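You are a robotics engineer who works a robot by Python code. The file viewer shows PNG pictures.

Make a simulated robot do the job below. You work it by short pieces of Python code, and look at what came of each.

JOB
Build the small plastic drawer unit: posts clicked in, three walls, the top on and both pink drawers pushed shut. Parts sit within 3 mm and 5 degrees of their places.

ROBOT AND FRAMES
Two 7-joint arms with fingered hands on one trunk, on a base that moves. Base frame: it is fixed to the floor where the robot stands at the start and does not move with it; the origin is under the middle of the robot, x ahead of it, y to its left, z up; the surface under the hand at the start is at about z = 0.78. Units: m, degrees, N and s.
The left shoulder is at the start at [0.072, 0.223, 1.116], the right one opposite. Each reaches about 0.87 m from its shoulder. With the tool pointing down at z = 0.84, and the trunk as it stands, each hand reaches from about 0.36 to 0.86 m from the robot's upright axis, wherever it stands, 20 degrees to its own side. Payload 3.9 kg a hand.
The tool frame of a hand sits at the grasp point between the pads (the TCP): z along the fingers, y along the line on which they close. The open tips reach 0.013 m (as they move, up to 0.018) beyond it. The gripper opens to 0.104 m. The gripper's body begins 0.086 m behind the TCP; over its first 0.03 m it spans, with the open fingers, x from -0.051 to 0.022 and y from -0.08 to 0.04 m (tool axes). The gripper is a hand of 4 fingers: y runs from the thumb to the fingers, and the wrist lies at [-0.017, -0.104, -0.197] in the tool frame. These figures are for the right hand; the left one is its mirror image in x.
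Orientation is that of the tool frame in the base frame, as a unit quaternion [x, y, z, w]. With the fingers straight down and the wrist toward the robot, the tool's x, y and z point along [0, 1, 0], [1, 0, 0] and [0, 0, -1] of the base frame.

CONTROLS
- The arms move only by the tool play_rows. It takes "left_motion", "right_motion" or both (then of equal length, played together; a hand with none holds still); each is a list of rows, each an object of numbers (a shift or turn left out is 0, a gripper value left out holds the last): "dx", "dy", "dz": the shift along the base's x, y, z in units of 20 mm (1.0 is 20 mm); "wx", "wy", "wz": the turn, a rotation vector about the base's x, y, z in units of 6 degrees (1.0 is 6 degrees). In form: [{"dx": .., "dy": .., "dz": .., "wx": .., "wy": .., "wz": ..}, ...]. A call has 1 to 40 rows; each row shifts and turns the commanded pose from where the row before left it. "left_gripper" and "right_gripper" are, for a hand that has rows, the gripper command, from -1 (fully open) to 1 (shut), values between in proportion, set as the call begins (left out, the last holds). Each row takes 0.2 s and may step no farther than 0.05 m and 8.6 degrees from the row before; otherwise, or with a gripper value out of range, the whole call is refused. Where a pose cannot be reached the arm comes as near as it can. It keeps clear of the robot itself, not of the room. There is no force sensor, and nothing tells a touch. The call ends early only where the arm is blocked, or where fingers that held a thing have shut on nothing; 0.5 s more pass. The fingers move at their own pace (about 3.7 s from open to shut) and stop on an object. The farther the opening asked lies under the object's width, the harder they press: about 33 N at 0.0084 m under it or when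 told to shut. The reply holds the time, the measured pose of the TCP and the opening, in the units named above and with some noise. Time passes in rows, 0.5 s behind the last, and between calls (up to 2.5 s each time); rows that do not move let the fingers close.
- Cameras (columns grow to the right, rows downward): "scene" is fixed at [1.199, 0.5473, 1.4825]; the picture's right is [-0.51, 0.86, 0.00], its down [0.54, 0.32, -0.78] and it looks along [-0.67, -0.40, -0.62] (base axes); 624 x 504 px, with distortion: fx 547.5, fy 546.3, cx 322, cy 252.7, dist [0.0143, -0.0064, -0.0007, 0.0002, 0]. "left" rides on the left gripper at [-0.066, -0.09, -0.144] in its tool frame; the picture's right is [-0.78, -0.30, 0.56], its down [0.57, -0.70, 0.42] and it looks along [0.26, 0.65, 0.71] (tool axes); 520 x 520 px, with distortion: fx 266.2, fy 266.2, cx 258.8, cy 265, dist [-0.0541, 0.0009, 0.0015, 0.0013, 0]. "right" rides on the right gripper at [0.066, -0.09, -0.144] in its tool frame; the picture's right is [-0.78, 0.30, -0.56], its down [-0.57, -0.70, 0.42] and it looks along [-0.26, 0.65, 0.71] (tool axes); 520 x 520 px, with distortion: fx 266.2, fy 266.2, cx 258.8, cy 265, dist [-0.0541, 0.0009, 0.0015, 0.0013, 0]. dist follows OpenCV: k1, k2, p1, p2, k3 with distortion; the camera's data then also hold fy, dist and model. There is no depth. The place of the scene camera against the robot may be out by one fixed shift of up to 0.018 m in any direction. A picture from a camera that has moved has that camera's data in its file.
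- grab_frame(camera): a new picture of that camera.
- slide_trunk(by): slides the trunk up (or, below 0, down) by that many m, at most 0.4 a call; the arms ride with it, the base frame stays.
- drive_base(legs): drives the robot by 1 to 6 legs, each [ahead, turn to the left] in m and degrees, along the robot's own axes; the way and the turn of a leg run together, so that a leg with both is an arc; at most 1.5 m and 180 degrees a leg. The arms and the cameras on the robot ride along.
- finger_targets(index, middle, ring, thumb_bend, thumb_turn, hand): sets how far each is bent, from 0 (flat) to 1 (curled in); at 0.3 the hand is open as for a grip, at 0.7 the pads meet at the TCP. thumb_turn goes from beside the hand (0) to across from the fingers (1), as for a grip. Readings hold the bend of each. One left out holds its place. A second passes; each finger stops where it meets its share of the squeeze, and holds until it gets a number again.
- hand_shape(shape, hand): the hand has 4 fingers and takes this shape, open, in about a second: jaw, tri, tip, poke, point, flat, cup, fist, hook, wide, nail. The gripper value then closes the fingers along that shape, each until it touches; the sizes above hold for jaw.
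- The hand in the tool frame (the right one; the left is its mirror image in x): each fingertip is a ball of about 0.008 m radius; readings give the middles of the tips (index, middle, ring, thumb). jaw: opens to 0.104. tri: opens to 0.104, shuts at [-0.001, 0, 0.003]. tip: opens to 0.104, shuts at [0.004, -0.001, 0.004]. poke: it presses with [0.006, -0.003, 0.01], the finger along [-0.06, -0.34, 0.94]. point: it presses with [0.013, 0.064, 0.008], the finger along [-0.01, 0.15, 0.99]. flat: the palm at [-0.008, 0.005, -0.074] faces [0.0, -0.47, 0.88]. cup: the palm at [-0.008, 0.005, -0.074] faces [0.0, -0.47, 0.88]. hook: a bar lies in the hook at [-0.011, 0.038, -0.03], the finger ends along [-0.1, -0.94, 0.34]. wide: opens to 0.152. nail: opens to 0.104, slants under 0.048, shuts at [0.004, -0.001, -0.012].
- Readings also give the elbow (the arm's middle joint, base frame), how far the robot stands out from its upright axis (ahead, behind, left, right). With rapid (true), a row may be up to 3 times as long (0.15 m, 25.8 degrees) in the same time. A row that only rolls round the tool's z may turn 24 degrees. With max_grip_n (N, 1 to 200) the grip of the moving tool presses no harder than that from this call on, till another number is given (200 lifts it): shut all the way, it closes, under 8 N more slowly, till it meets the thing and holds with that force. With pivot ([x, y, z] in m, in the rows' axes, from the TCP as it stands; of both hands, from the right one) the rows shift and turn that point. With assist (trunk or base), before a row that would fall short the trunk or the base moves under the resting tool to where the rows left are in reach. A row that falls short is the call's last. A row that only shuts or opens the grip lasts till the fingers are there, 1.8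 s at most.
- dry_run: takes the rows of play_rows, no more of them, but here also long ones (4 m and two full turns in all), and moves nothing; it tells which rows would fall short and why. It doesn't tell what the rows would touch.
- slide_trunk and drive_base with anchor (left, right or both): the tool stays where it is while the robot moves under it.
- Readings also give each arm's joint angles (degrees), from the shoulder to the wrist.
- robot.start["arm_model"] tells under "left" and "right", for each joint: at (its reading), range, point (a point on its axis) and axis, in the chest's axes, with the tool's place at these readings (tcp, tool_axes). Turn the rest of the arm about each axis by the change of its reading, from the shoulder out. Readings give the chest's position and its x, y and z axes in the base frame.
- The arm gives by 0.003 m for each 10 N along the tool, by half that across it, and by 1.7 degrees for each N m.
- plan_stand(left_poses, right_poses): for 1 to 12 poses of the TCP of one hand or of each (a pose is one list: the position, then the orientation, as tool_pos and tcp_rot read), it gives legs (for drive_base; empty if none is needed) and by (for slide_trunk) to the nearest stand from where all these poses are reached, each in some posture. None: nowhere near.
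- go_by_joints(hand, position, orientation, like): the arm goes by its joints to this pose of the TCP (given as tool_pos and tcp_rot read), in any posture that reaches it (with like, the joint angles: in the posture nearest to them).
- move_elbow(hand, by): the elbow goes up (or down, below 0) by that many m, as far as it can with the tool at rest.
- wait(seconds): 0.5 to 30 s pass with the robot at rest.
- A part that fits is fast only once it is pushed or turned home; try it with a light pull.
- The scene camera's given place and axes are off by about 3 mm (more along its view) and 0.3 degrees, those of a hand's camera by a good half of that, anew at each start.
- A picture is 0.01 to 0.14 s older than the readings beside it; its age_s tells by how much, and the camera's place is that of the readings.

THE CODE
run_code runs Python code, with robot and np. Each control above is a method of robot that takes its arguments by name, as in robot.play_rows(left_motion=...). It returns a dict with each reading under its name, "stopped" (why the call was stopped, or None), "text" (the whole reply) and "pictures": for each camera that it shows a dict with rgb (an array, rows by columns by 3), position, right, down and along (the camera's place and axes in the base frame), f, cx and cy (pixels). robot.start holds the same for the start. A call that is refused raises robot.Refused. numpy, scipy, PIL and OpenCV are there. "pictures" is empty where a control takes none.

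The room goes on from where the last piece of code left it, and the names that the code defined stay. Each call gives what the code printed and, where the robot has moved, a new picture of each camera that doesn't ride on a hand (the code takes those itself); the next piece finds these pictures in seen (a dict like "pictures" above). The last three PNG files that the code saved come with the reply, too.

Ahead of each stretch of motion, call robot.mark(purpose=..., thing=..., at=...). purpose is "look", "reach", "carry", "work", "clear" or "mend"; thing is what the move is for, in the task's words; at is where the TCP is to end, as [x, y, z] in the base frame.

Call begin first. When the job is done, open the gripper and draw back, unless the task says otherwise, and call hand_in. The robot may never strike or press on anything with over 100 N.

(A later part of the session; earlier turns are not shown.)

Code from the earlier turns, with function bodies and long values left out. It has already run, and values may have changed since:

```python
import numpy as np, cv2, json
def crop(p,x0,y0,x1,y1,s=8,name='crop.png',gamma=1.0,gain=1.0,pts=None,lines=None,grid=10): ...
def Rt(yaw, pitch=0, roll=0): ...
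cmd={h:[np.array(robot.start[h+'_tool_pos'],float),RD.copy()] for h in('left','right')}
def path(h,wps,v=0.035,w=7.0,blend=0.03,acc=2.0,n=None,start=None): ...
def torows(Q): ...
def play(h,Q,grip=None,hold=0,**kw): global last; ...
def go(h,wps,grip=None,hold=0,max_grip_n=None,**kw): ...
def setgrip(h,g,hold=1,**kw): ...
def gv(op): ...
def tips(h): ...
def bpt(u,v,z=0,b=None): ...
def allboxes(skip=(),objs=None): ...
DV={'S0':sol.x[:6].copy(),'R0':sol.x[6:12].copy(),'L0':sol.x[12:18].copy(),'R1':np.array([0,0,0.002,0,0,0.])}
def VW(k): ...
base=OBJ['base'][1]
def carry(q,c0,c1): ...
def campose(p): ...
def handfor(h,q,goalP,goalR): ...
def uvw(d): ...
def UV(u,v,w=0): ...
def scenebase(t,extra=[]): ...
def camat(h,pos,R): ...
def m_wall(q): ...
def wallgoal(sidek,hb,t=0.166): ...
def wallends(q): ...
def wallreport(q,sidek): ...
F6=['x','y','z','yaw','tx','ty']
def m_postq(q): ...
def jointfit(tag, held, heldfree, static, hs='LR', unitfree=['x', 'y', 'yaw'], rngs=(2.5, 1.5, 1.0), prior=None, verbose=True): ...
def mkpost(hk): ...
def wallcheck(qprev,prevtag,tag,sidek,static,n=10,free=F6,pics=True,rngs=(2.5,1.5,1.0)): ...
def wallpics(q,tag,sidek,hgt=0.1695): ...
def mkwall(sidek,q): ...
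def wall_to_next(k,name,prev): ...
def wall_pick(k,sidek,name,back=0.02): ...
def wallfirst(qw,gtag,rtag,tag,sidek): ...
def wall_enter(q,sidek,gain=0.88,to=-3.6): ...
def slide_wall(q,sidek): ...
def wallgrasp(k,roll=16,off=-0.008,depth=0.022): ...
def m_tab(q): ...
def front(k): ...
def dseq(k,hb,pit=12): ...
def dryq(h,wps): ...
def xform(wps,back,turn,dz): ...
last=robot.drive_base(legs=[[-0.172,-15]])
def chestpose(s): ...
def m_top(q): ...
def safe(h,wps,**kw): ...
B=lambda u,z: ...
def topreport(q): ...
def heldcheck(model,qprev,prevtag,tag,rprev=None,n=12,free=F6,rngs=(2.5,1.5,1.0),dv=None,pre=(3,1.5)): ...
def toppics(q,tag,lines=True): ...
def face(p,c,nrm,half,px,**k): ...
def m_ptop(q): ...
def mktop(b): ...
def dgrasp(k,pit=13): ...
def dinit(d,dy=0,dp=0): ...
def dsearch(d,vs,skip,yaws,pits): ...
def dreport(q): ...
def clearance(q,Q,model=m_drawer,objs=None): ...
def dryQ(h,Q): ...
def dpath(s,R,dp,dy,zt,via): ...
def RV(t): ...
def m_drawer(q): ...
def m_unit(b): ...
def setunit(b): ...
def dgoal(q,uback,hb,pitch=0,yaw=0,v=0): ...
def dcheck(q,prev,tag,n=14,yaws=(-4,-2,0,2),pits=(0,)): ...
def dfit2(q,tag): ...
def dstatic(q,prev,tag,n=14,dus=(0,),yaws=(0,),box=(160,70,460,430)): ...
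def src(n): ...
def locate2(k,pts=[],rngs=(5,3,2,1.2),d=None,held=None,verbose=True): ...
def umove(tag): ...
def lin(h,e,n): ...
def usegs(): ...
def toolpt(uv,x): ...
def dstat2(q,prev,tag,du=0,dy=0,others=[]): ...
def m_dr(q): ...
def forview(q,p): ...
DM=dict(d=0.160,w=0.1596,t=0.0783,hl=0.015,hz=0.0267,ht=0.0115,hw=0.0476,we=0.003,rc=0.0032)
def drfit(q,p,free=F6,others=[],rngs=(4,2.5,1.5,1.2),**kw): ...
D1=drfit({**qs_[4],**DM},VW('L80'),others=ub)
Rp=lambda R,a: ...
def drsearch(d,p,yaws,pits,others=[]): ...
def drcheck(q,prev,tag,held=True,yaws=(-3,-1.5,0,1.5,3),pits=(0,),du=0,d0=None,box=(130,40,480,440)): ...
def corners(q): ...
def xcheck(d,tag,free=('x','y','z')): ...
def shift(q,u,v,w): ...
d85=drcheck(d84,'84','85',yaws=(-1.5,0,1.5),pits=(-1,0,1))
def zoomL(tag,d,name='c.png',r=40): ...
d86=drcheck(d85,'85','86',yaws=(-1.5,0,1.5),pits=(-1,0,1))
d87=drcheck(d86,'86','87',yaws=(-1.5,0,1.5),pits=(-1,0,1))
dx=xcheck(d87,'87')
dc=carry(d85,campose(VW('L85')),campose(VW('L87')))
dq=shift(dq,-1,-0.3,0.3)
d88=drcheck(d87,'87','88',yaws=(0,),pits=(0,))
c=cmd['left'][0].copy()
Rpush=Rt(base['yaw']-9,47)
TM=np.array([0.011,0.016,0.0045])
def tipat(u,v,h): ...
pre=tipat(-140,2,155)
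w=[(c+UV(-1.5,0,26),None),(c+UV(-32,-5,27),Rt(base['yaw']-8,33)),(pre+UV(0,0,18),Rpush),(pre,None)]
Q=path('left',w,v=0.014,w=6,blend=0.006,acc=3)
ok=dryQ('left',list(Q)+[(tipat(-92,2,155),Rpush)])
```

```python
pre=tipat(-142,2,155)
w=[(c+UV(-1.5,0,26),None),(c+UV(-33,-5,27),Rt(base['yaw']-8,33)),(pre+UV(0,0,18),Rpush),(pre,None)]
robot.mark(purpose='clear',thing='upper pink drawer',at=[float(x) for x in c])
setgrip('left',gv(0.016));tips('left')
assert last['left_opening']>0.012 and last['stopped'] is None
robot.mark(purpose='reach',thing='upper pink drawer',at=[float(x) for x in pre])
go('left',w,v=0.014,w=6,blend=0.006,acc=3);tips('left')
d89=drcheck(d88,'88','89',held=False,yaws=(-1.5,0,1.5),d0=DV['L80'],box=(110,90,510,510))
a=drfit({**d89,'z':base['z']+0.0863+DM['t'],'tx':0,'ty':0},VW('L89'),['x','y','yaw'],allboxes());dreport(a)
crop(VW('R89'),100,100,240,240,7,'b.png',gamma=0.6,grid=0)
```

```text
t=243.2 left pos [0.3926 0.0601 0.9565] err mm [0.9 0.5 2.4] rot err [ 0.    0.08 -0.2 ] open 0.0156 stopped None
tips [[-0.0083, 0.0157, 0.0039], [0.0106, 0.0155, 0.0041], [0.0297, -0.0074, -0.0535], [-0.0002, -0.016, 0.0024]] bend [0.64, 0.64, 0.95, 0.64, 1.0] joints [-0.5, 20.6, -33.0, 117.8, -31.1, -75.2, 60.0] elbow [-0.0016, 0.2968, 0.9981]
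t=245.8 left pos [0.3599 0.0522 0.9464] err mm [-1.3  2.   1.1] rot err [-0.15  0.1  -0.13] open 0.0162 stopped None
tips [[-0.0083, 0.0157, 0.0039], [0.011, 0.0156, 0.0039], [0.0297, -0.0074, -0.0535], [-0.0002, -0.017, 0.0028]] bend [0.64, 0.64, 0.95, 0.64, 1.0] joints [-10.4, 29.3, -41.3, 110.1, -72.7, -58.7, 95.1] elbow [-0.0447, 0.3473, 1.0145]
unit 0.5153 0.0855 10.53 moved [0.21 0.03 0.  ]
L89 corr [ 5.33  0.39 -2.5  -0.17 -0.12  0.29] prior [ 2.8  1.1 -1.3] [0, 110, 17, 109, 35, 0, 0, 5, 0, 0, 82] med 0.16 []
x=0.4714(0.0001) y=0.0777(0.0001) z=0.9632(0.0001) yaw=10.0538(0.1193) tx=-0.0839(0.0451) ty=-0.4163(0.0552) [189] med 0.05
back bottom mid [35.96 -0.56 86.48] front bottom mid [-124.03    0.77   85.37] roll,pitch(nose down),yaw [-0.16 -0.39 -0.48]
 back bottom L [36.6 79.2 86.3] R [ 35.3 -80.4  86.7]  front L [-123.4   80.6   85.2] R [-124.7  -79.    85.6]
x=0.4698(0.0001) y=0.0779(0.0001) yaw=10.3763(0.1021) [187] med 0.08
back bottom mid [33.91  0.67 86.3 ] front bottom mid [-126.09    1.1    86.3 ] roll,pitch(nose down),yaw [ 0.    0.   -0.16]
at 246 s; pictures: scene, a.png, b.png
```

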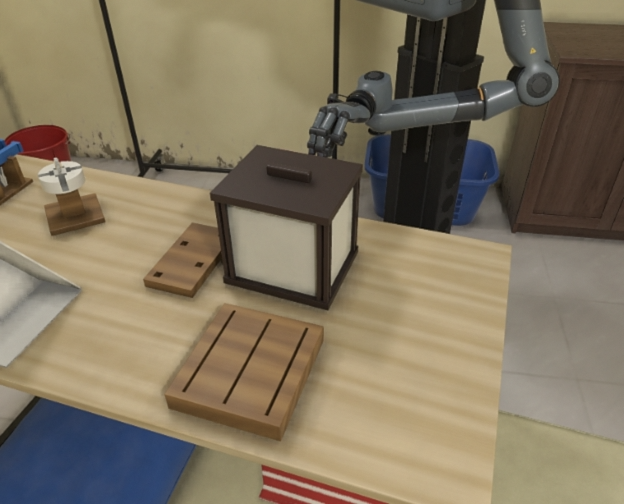

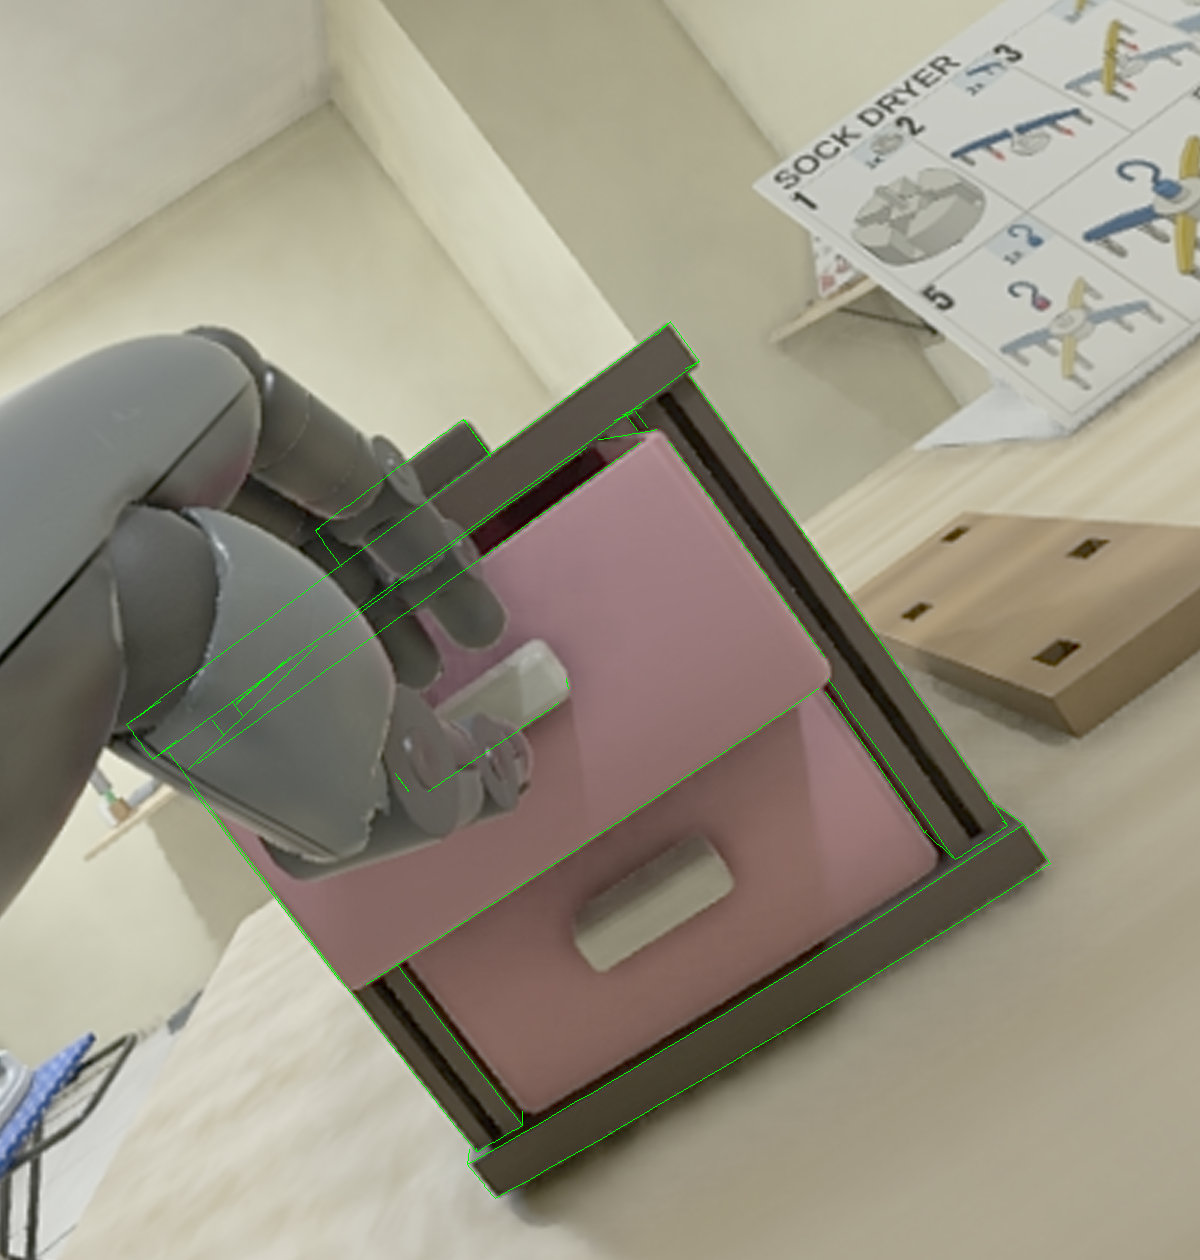

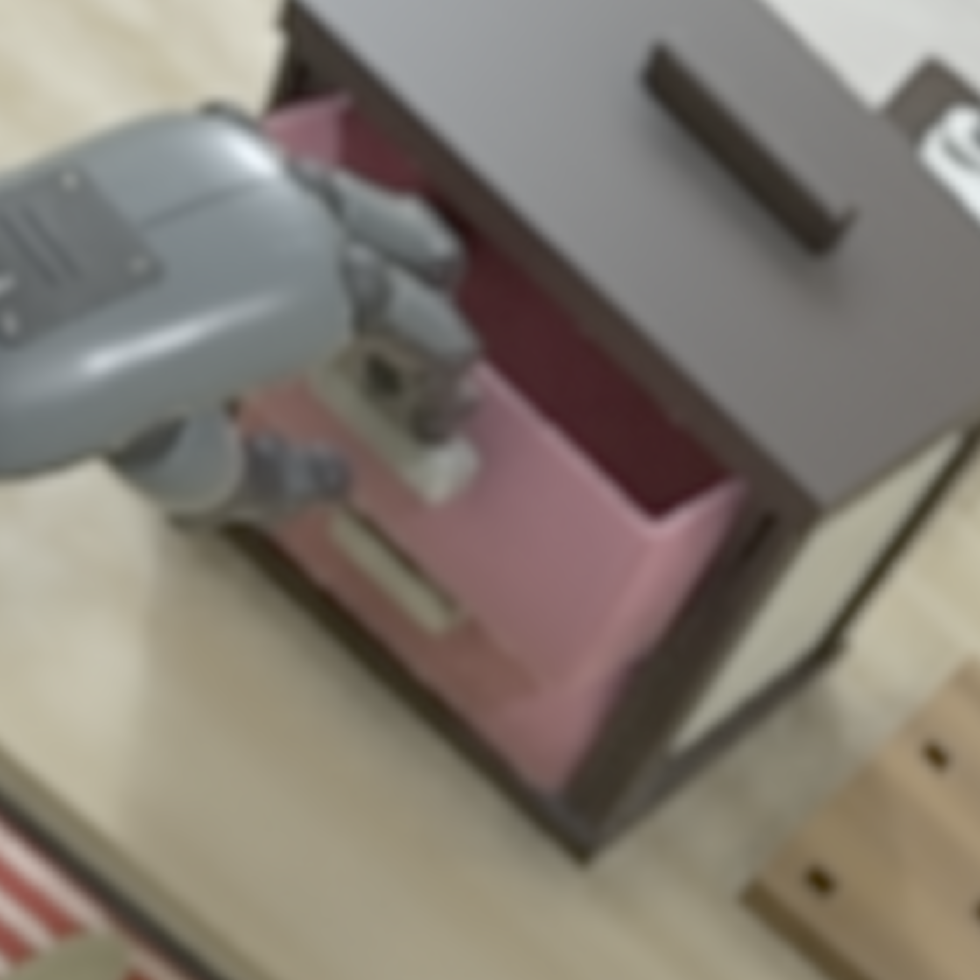

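```python
e=tipat(-110,-0.9,154)
Q=path('left',[(tipat(-137,-0.2,154),None),(e,None)],v=0.006,blend=0.002,acc=2.5);print(len(Q),dryQ('left',Q))
robot.mark(purpose='work',thing='upper pink drawer',at=[float(x) for x in tipat(-94,-1,154)])
play('left',Q)
d90=drcheck(d89,'89','90',held=False,yaws=(-1.5,0,1.5),du=24,box=(110,90,520,510))
def flat(d,tag,h):
    a=drfit({**d,'tx':0,'ty':0},VW('L'+tag),['x','y','z','yaw'],m_unit(base)[1]);dreport(a);return a
a=flat(d90,'90',0.0863);flat(d89,'89',0)
for t,dd in(('89',d89),('90',d90)):
    b=drfit({**D1,'tx':0,'ty':0,'inner':0},VW('L'+t),['x','y','z','yaw'],m_unit(base)[1]+m_dr(dd)[1]);print('D1',t,end=' ');dreport(b)
crop(VW('R90'),100,100,240,240,7,'b.png',gamma=0.6,grid=0)
```

```text
9 ok
t=247.8 left pos [0.3944 0.0545 0.9442] err mm [ 1.   1.4 -0.1] rot err [-0.15  0.1  -0.13] open 0.0162 stopped None
unit 0.5153 0.0855 10.53 moved [-0.02 -0.    0.  ]
L90 corr [ 4.65  0.13 -0.96 -0.   -0.08  0.37] prior [ 2.8  1.1 -1.3] [0, 103, 15, 131, 74, 0, 0, 4, 0, 0, 76] med 0.15 []
x=0.4961(0.0001) y=0.0821(0.0001) z=0.9626(0.0001) yaw=11.1139(0.0934) tx=0.0110(0.0392) ty=0.0840(0.0548) [230] med 0.07
back bottom mid [60.38  1.04 85.27] front bottom mid [-99.61  -0.6   85.49] roll,pitch(nose down),yaw [0.03 0.08 0.58]
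 back bottom L [59.6 80.8 85.3] R [ 61.2 -78.8  85.2]  front L [-100.4   79.2   85.5] R [-98.8 -80.4  85.5]
x=0.4960(0.0001) y=0.0821(0.0001) z=0.9627(0.0000) yaw=11.0745(0.0744) [231] med 0.07
back bottom mid [60.41  0.93 85.47] front bottom mid [-99.58  -0.59  85.47] roll,pitch(nose down),yaw [0.   0.   0.55]
x=0.4718(0.0001) y=0.0778(0.0001) z=0.9627(0.0001) yaw=10.2684(0.1090) [188] med 0.08
back bottom mid [35.87  0.04 85.46] front bottom mid [-124.13    0.77   85.46] roll,pitch(nose down),yaw [ 0.    0.   -0.26]
x=0.5098(0.0001) y=0.0849(0.0001) z=0.8765(0.0001) yaw=10.4634(0.0778) [160] med 0.06
D1 89 back bottom mid [74.48  0.32 -0.77] front bottom mid [-85.52   0.5   -0.77] roll,pitch(nose down),yaw [ 0.    0.   -0.07]
x=0.5100(0.0001) y=0.0849(0.0001) z=0.8762(0.0001) yaw=10.4553(0.0595) [189] med 0.06
D1 90 back bottom mid [74.65  0.28 -1.01] front bottom mid [-85.35   0.49  -1.01] roll,pitch(nose down),yaw [ 0.    0.   -0.07]
at 248 s; pictures: scene, a.png, b.png
```

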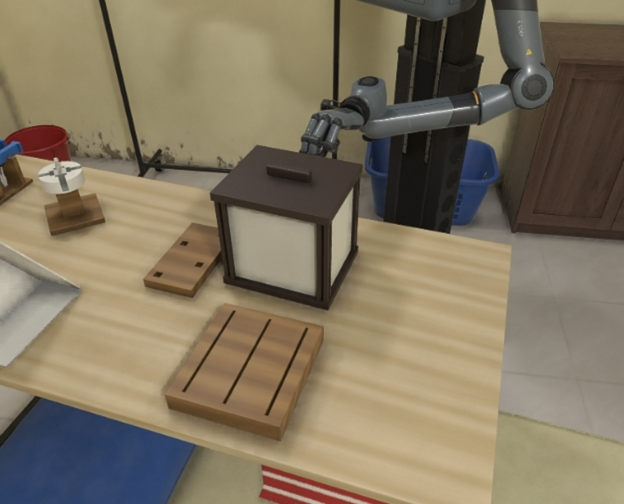

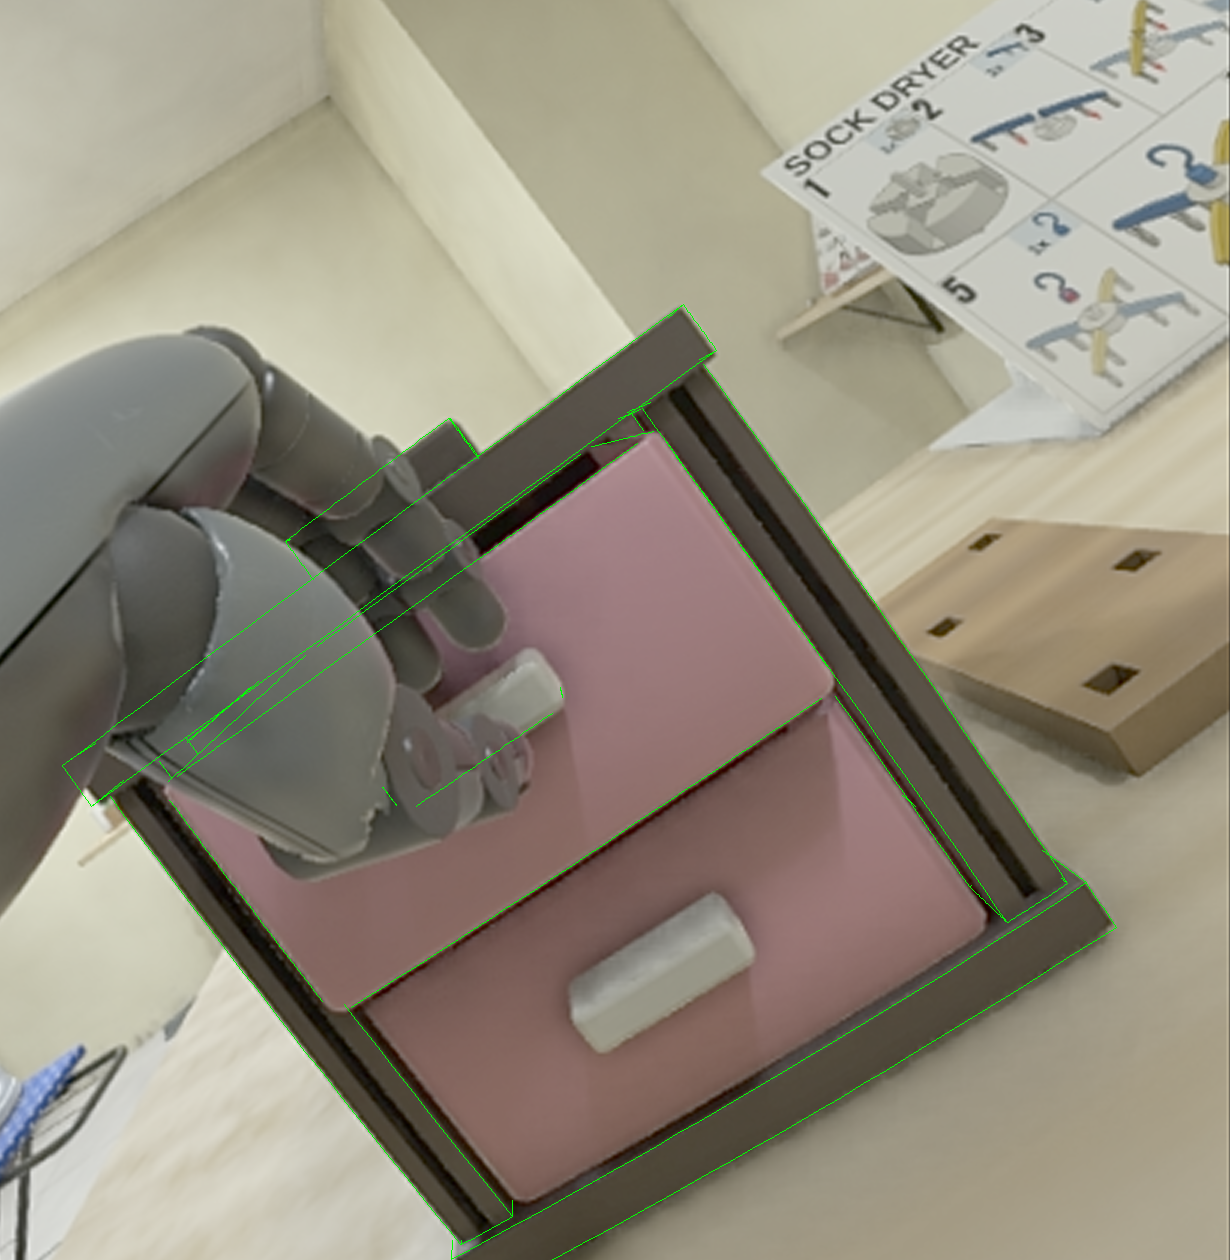

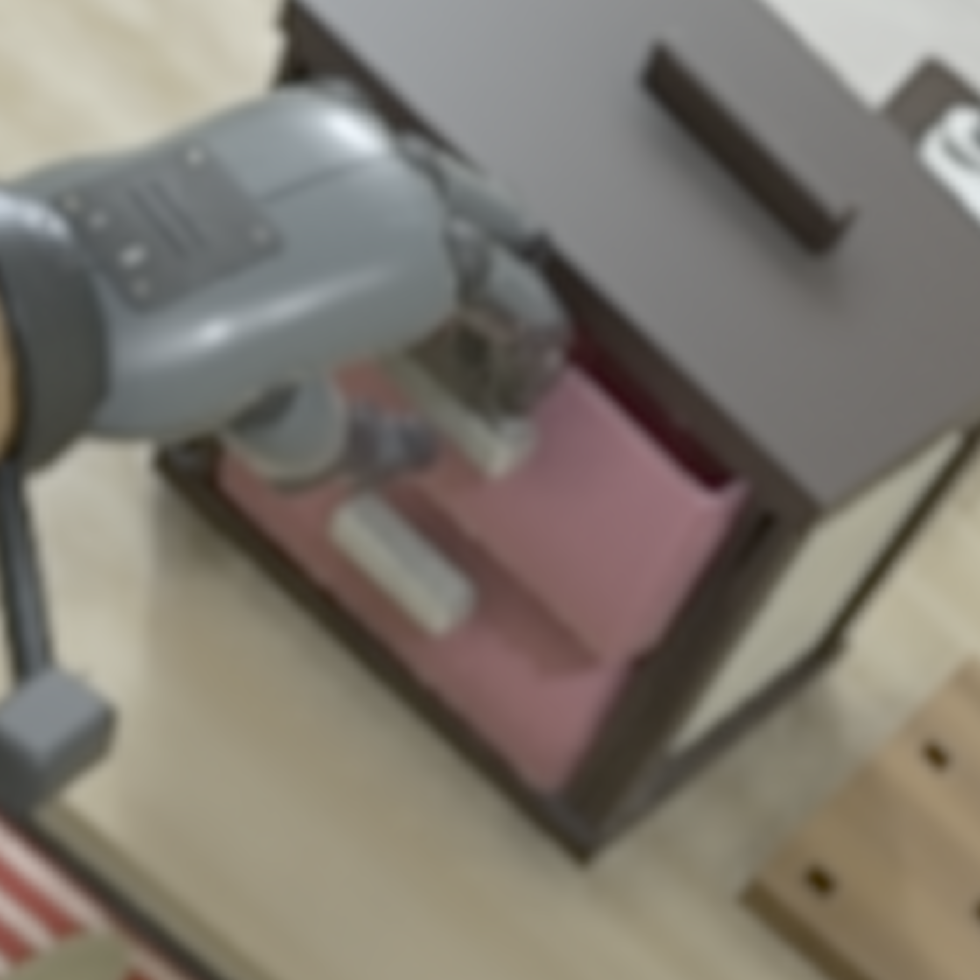

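```python
Rpush=Rt(base['yaw']-9,53)
Q=list(path('left',[(tipat(-113.5,2,152.5),Rt(base['yaw']-9,50)),(tipat(-112.5,6.5,151),Rpush)],v=0.006,w=3,blend=0.002,acc=2))
Q+=[(tipat(u,v,151),Rpush) for u,v in[(-109,6.7),(-105,6.9),(-101,7.1),(-97.5,7.2),(-95.3,7.3),(-94.5,7.3),(-94.5,7.3)]]
print([tuple(np.round(uvw(q[0]+q[1]@TM-bpt(0,0,0))).astype(int).tolist()) for q in Q])
Q+=[(tipat(u,7.3,151),Rpush) for u in(-98,-106)]
ok=dryQ('left',Q);assert ok=='ok'
play('left',Q);tips('left')
d91=drcheck(d90,'90','91',held=False,yaws=(-1,0,1),du=14,box=(110,90,520,520))
a=flat(d91,'91',0)
b=drfit({**D1,'tx':0,'ty':0,'inner':0},VW('L91'),['x','y','z','yaw'],m_unit(base)[1]+m_dr(a)[1]);print('D1',end=' ');dreport(b)
crop(VW('R91'),100,100,240,240,7,'b.png',gamma=0.6,grid=0)
crop(VW('L91'),110,90,520,520,3,'c.png',gamma=0.5,grid=0)
```

```text
[(-110, -1, 154), (-110, 0, 154), (-112, 1, 153), (-113, 3, 152), (-113, 6, 151), (-112, 6, 151), (-109, 7, 151), (-105, 7, 151), (-101, 7, 151), (-98, 7, 151), (-95, 7, 151), (-94, 7, 151), (-94, 7, 151)]
t=251.1 left pos [0.3985 0.0641 0.9377] err mm [ 1.7  2.1 -2.2] rot err [-0.29 -0.06 -0.23] open 0.0158 stopped None
tips [[-0.0083, 0.0157, 0.0039], [0.011, 0.0156, 0.0039], [0.0297, -0.0074, -0.0535], [0.0001, -0.0165, 0.0028]] bend [0.64, 0.63, 0.95, 0.64, 1.0] joints [-6.0, 31.2, -39.9, 101.8, -78.6, -57.2, 105.8] elbow [-0.0176, 0.3516, 1.0174]
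unit 0.5153 0.0855 10.52 moved [ 0.03 -0.01  0.  ]
L91 corr [ 4.32  0.37 -1.4  -0.15 -0.09  0.41] prior [ 3.   1.1 -1. ] [0, 83, 12, 148, 75, 0, 0, 4, 0, 0, 80] med 0.1 []
x=0.5082(0.0003) y=0.0843(0.0001) z=0.9636(0.0003) yaw=9.8185(0.1327) tx=0.0445(0.0491) ty=-0.4193(0.1981) [162] med 0.06
back bottom mid [73.35 -0.92 86.96] front bottom mid [-86.63   1.04  85.79] roll,pitch(nose down),yaw [-0.03 -0.42 -0.7 ]
 back bottom L [74.3 78.9 86.9] R [ 72.4 -80.7  87. ]  front L [-85.6  80.8  85.8] R [-87.6 -78.8  85.8]
x=0.5087(0.0001) y=0.0844(0.0001) z=0.9631(0.0000) yaw=9.8860(0.1118) [163] med 0.06
back bottom mid [73.28 -0.77 85.82] front bottom mid [-86.71   1.    85.82] roll,pitch(nose down),yaw [ 0.    0.   -0.64]
x=0.5101(0.0001) y=0.0849(0.0001) z=0.8766(0.0001) yaw=10.3571(0.0552) [216] med 0.08
D1 back bottom mid [74.73  0.14 -0.65] front bottom mid [-85.27   0.6   -0.65] roll,pitch(nose down),yaw [ 0.    0.   -0.16]
at 251 s; pictures: scene, a.png, b.png, c.png
```

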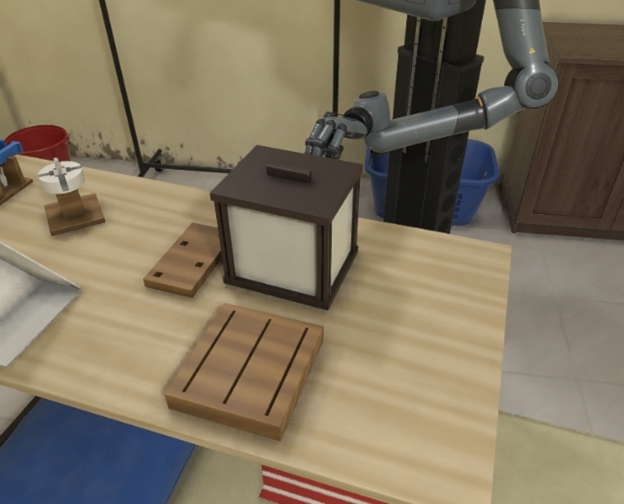

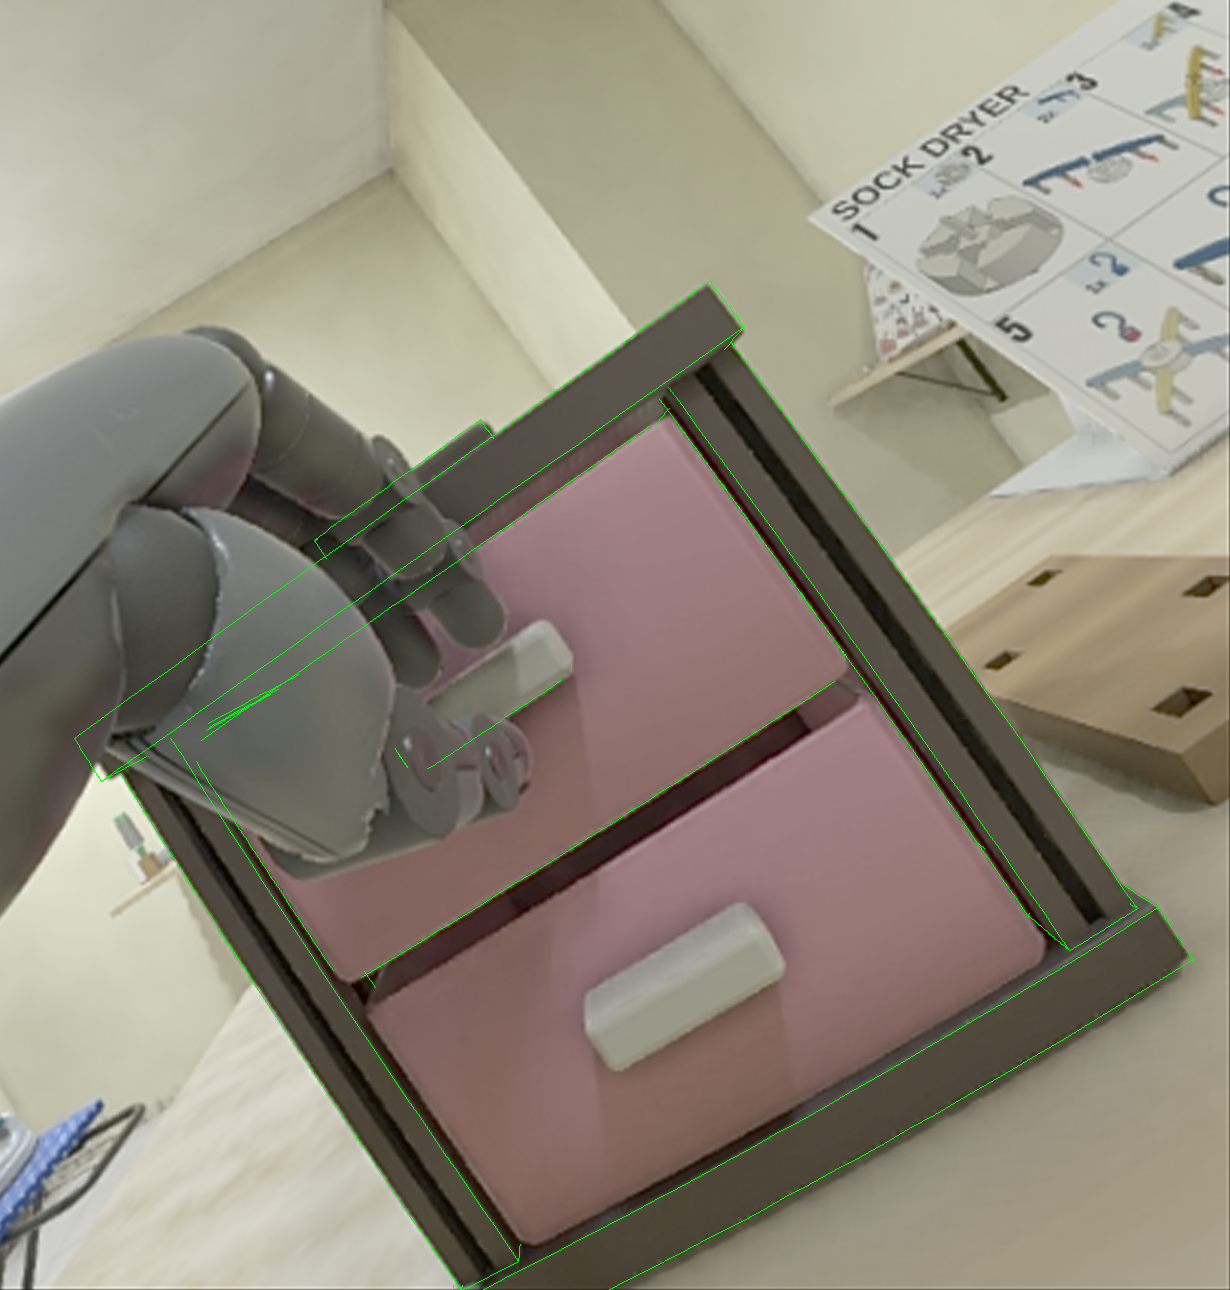

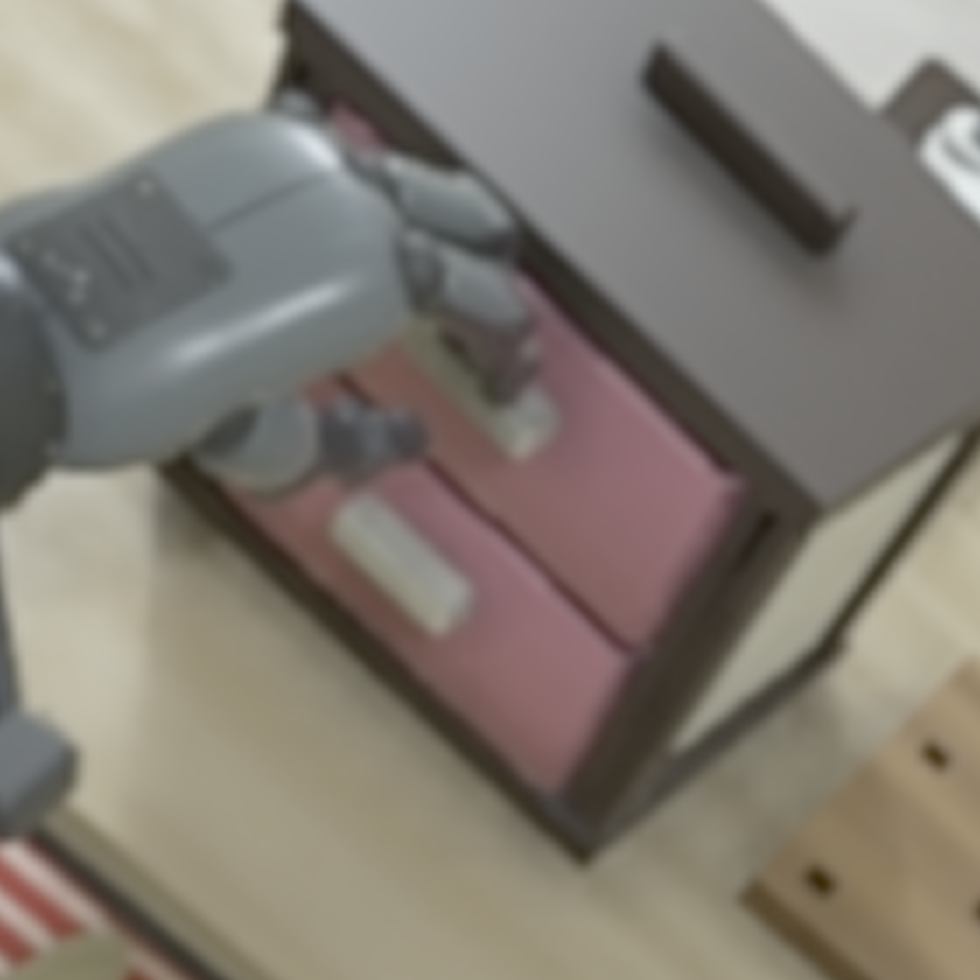

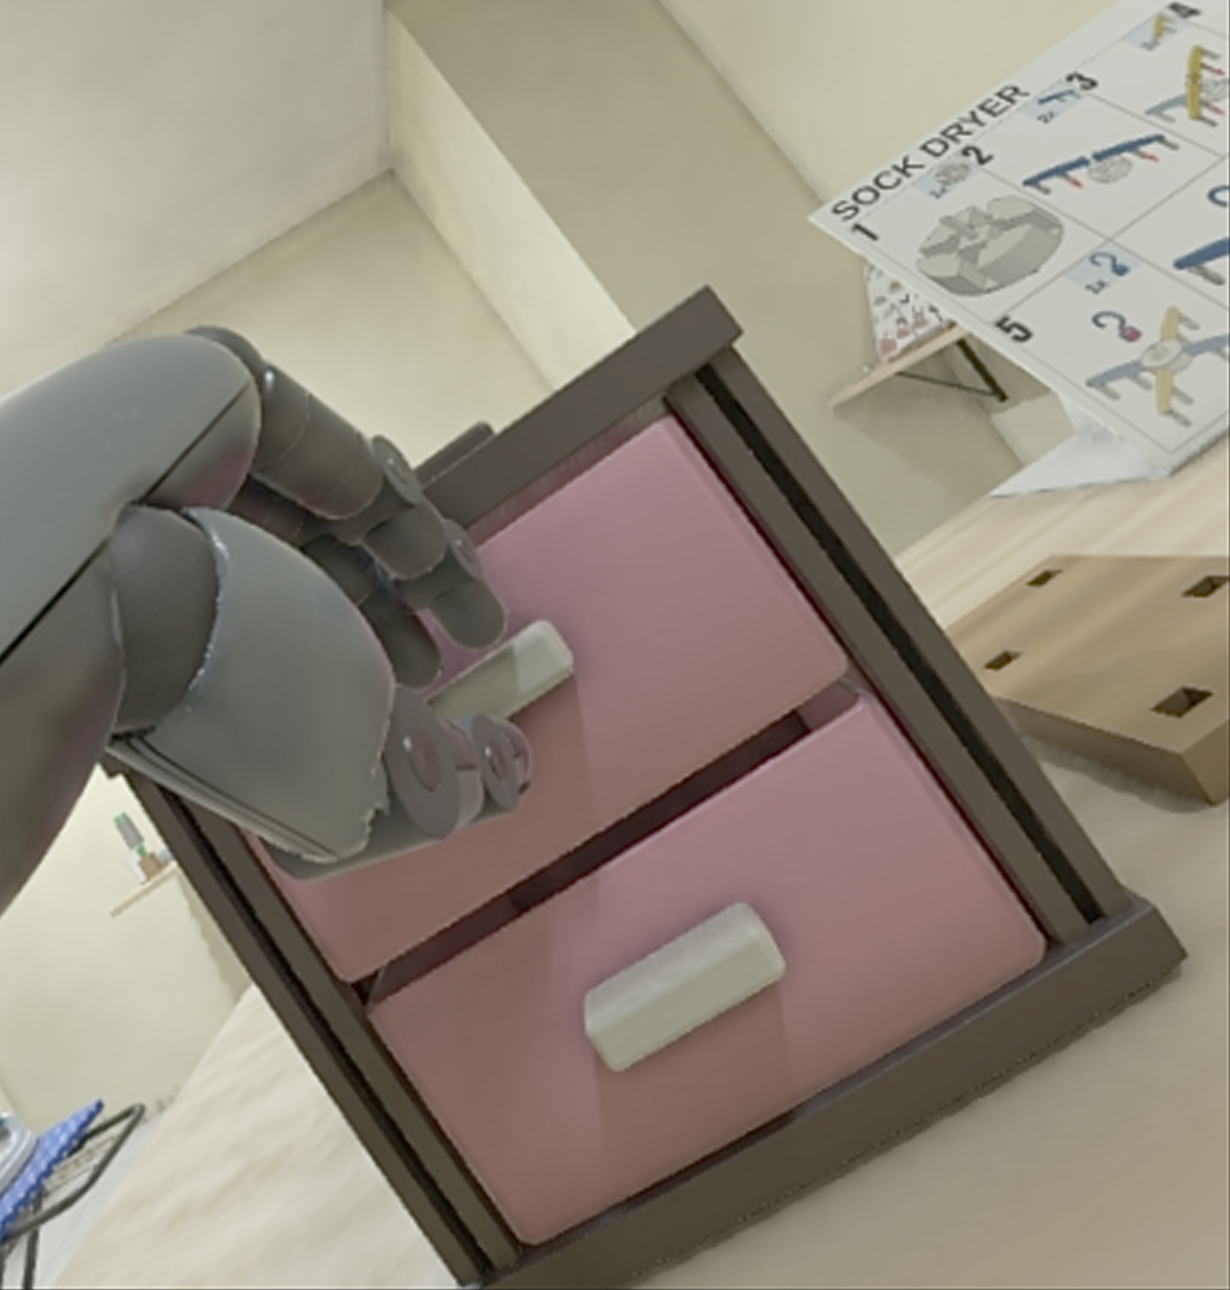

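```python
Q=[tuple(cmd['left'])]+[(tipat(u,v,151.5),Rpush) for u,v in[(-104,3.5),(-100,-1),(-96.5,-2),(-93.8,-2.3),(-91.8,-2.5),(-90.6,-2.6),(-90.6,-2.6),(-90.6,-2.6),(-95,-2.6),(-104,-2.6),(-112,-2.6)]]
assert dryQ('left',Q)=='ok'
robot.mark(purpose='work',thing='upper pink drawer',at=[float(x) for x in tipat(-90.6,-2.6,151.5)])
play('left',Q);tips('left')
d92=drcheck(a,'91','92',held=False,yaws=(-1,0,1),du=2,box=(110,90,520,520))
a=flat(d92,'92',0)
b=drfit({**D1,'tx':0,'ty':0,'inner':0},VW('L92'),['x','y','z','yaw'],m_unit(base)[1]+m_dr(a)[1]);print('D1',end=' ');dreport(b)
crop(VW('L92'),110,90,520,520,3,'c.png',gamma=0.5,grid=0)
crop(VW('S92'),195,130,380,320,6,'b.png',gamma=0.6,grid=0)
```

```text
t=253.6 left pos [0.3945 0.0516 0.9394] err mm [ 1.7  0.5 -1. ] rot err [-0.22  0.01 -0.19] open 0.0158 stopped None
tips [[-0.0083, 0.0157, 0.0039], [0.011, 0.0156, 0.0039], [0.0297, -0.0074, -0.0535], [-0.0004, -0.017, 0.0029]] bend [0.64, 0.63, 0.95, 0.64, 1.0] joints [-5.6, 29.5, -40.7, 101.5, -79.1, -57.8, 104.6] elbow [-0.0201, 0.3436, 1.0143]
unit 0.5162 0.0855 10.58 moved [ 0.86 -0.15  0.  ]
L92 corr [ 4.57  1.05 -1.71 -0.17 -0.12  0.41] prior [ 3.   1.1 -1. ] [0, 99, 11, 183, 75, 0, 0, 5, 0, 0, 70] med 0.19 []
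x=0.5101(0.0004) y=0.0844(0.0002) z=0.9634(0.0005) yaw=10.1348(0.1408) tx=0.0163(0.0561) ty=-0.3099(0.3614) [158] med 0.08
back bottom mid [74.21 -0.69 86.6 ] front bottom mid [-85.78   0.56  85.74] roll,pitch(nose down),yaw [-0.04 -0.31 -0.45]
 back bottom L [74.8 79.1 86.6] R [ 73.6 -80.5  86.6]  front L [-85.2  80.4  85.7] R [-86.4 -79.2  85.8]
x=0.5104(0.0001) y=0.0845(0.0001) z=0.9630(0.0000) yaw=10.2197(0.1099) [158] med 0.07
back bottom mid [74.14 -0.47 85.78] front bottom mid [-85.86   0.55  85.78] roll,pitch(nose down),yaw [ 0.    0.   -0.36]
x=0.5109(0.0001) y=0.0849(0.0001) z=0.8765(0.0001) yaw=10.5782(0.0588) [209] med 0.08
D1 back bottom mid [74.66  0.39 -0.73] front bottom mid [-85.34   0.4   -0.73] roll,pitch(nose down),yaw [ 0.    0.   -0.01]
at 254 s; pictures: scene, a.png, c.png, b.png
```

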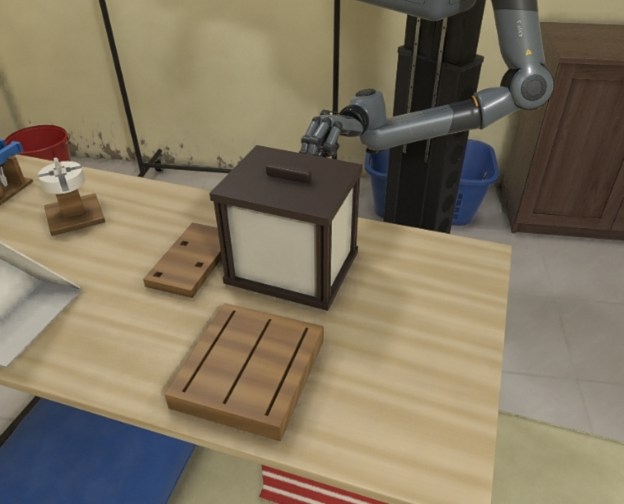

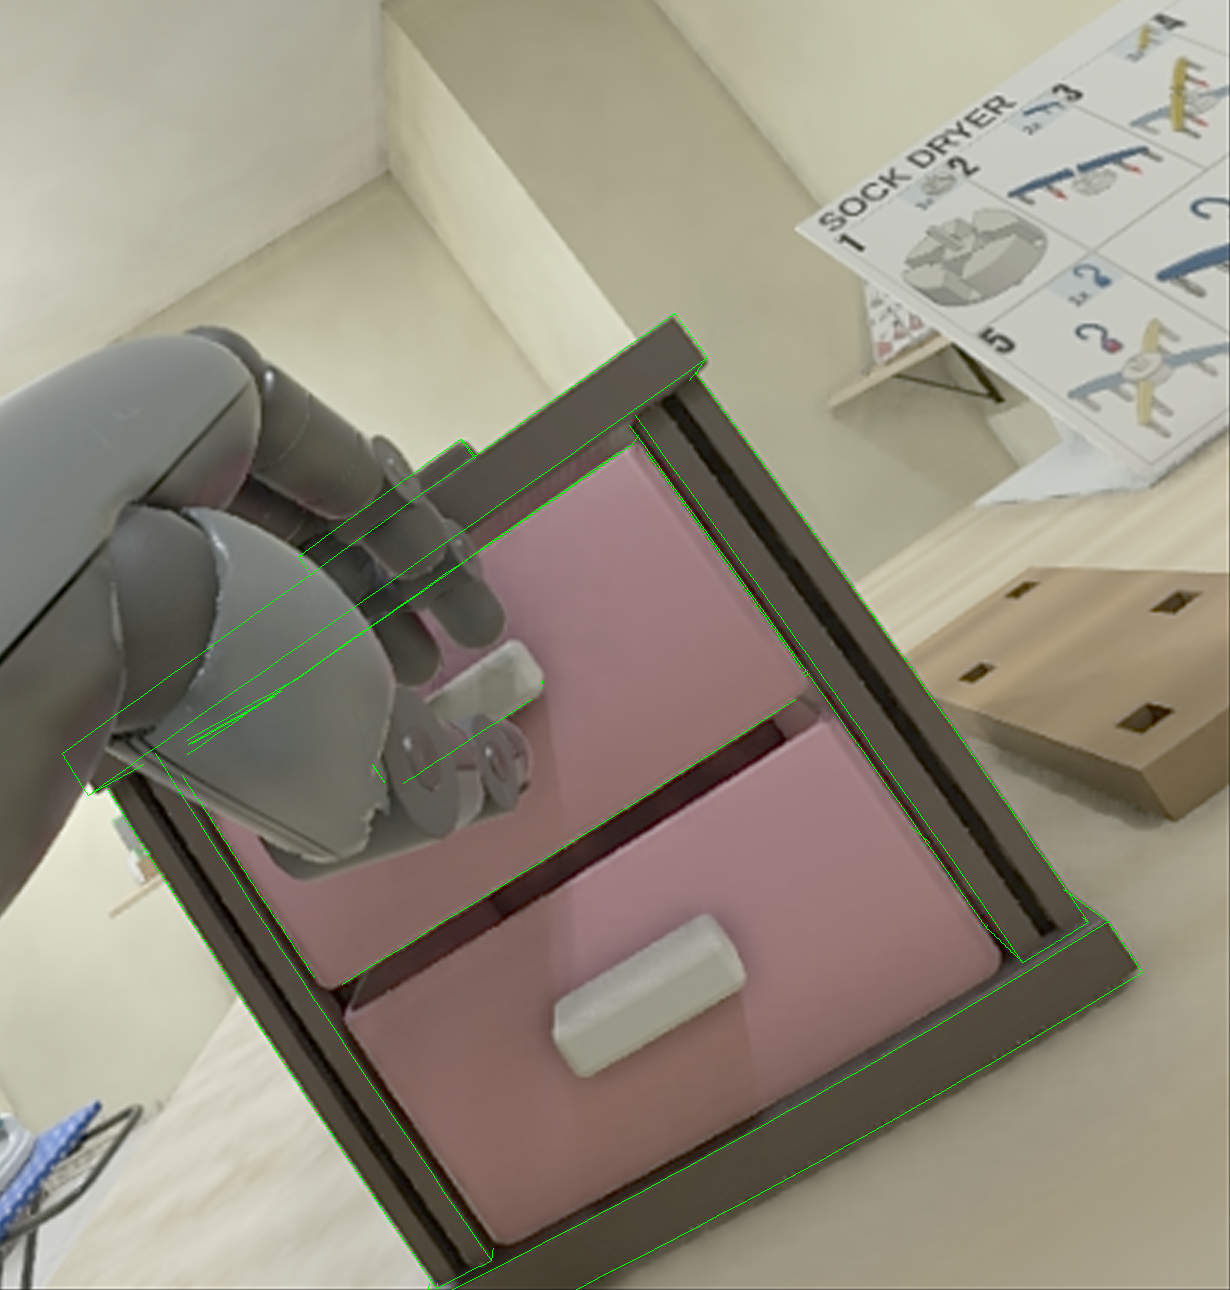

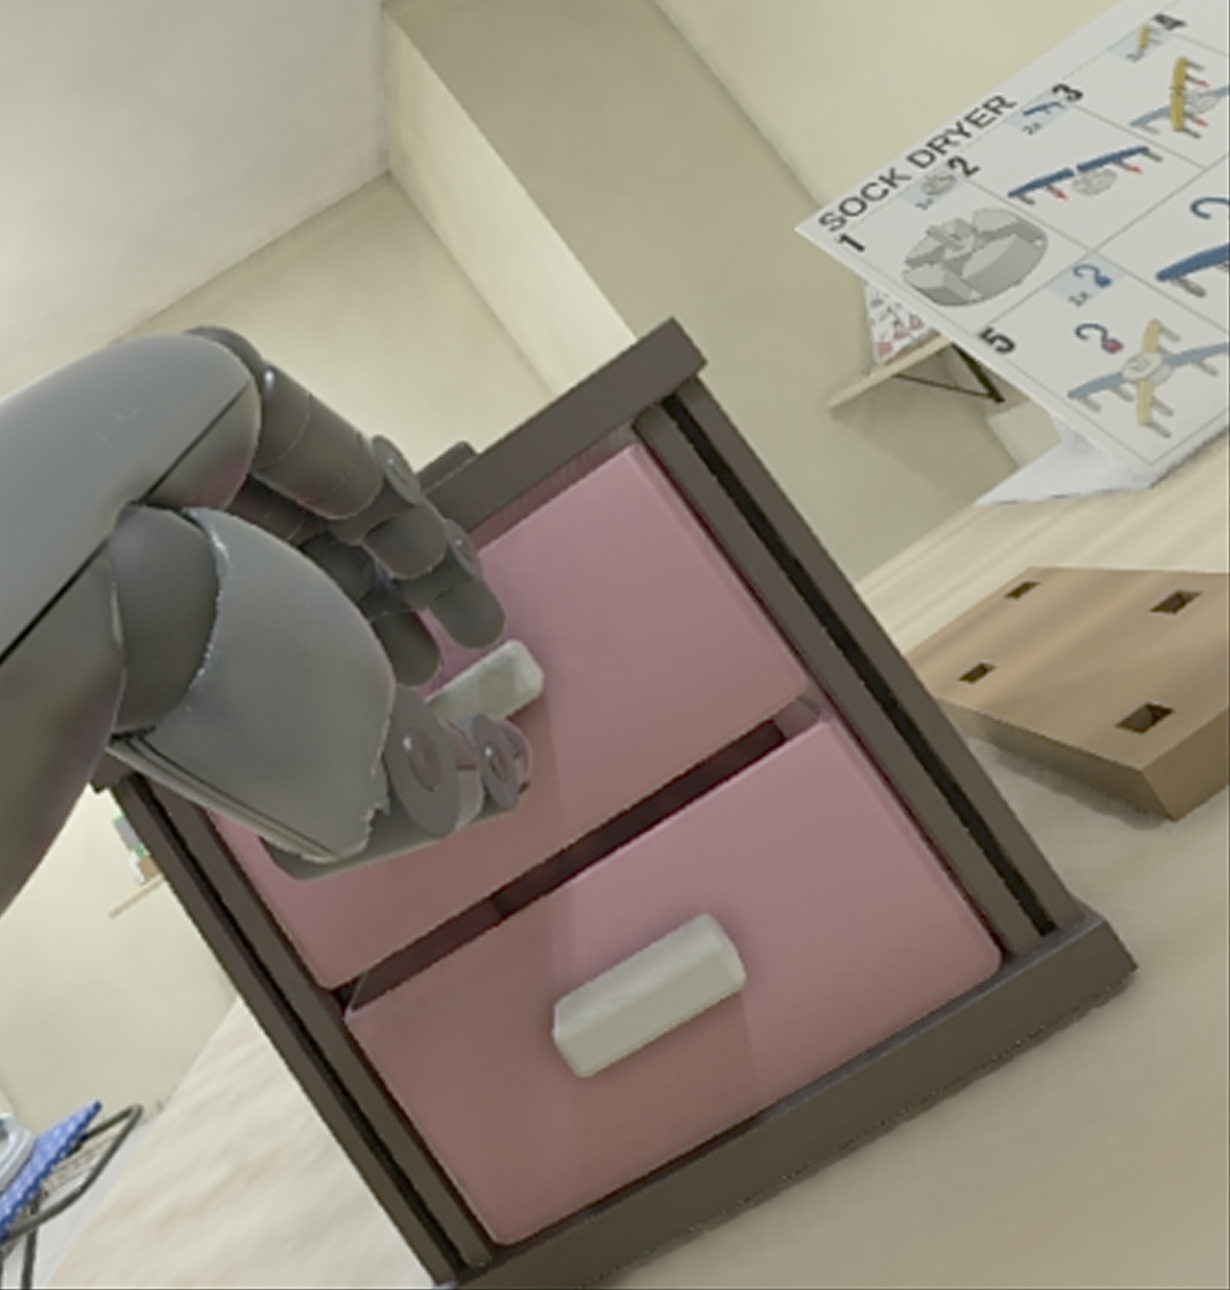

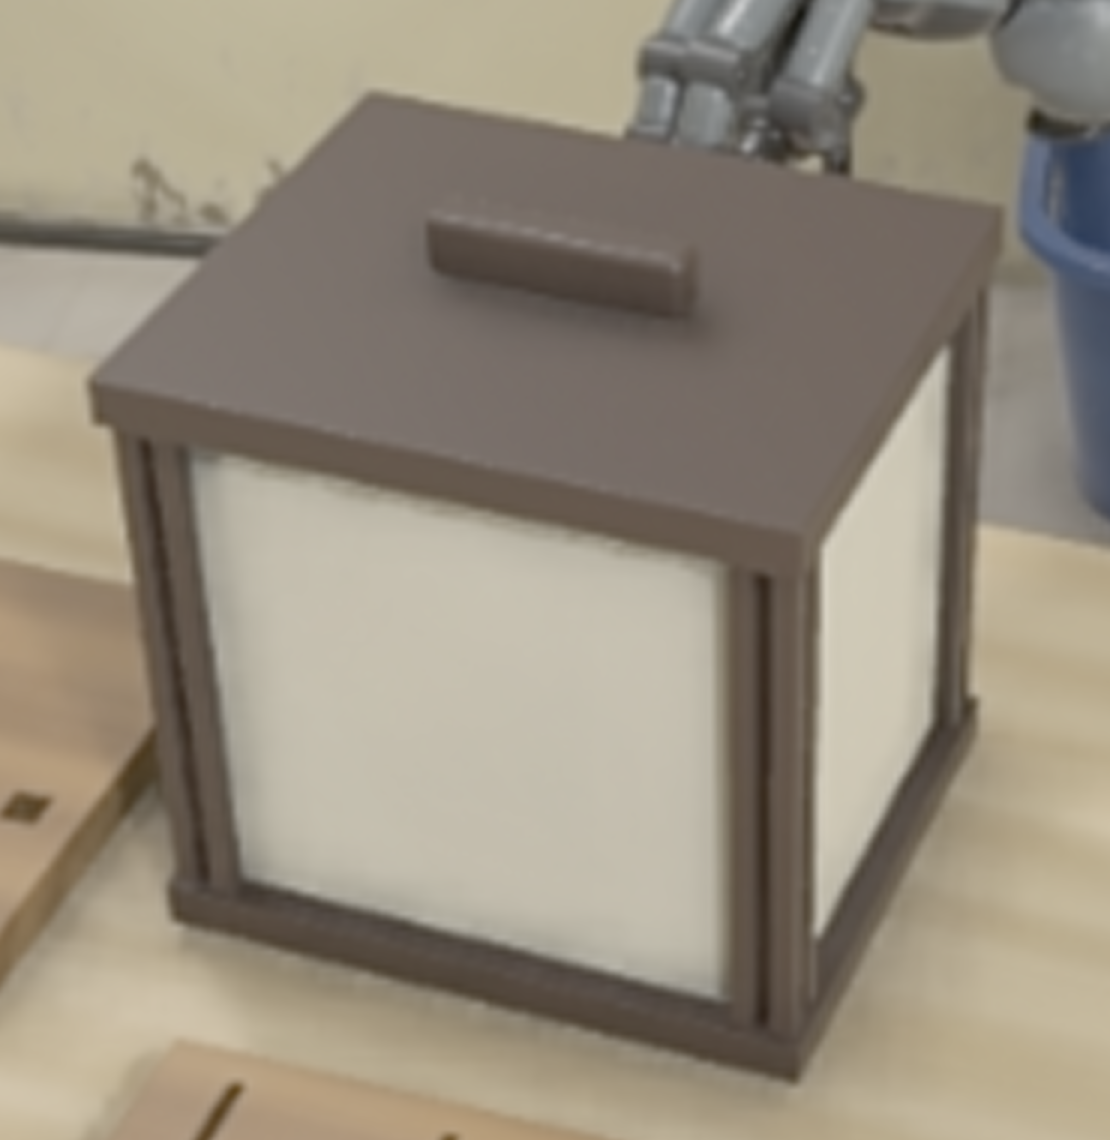

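```python
c=cmd['left'][0].copy();e=np.array([0.27,0.12,1.0])
Q=path('left',[(c+UV(-45,5,5),None),(e,Rt(0,30))],v=0.02,w=4,blend=0.02,acc=3);ok=dryQ('left',Q);print(len(Q),ok)
assert ok=='ok'
robot.mark(purpose='clear',thing='drawer unit',at=[float(x) for x in e])
play('left',Q,grip=-1,right_motion=[{'dx':0.0}]*len(torows(Q)),right_gripper=-1.0)
print(last['left_opening'],last['right_opening'])
```

```text
13 ok
t=256.6 left pos [0.2705 0.1213 1.0001] err mm [0.5 1.3 0.1] rot err [-0.31  0.08 -0.42] open 0.1009 stopped None
0.1009 0.0974
at 257 s; pictures: scene
```

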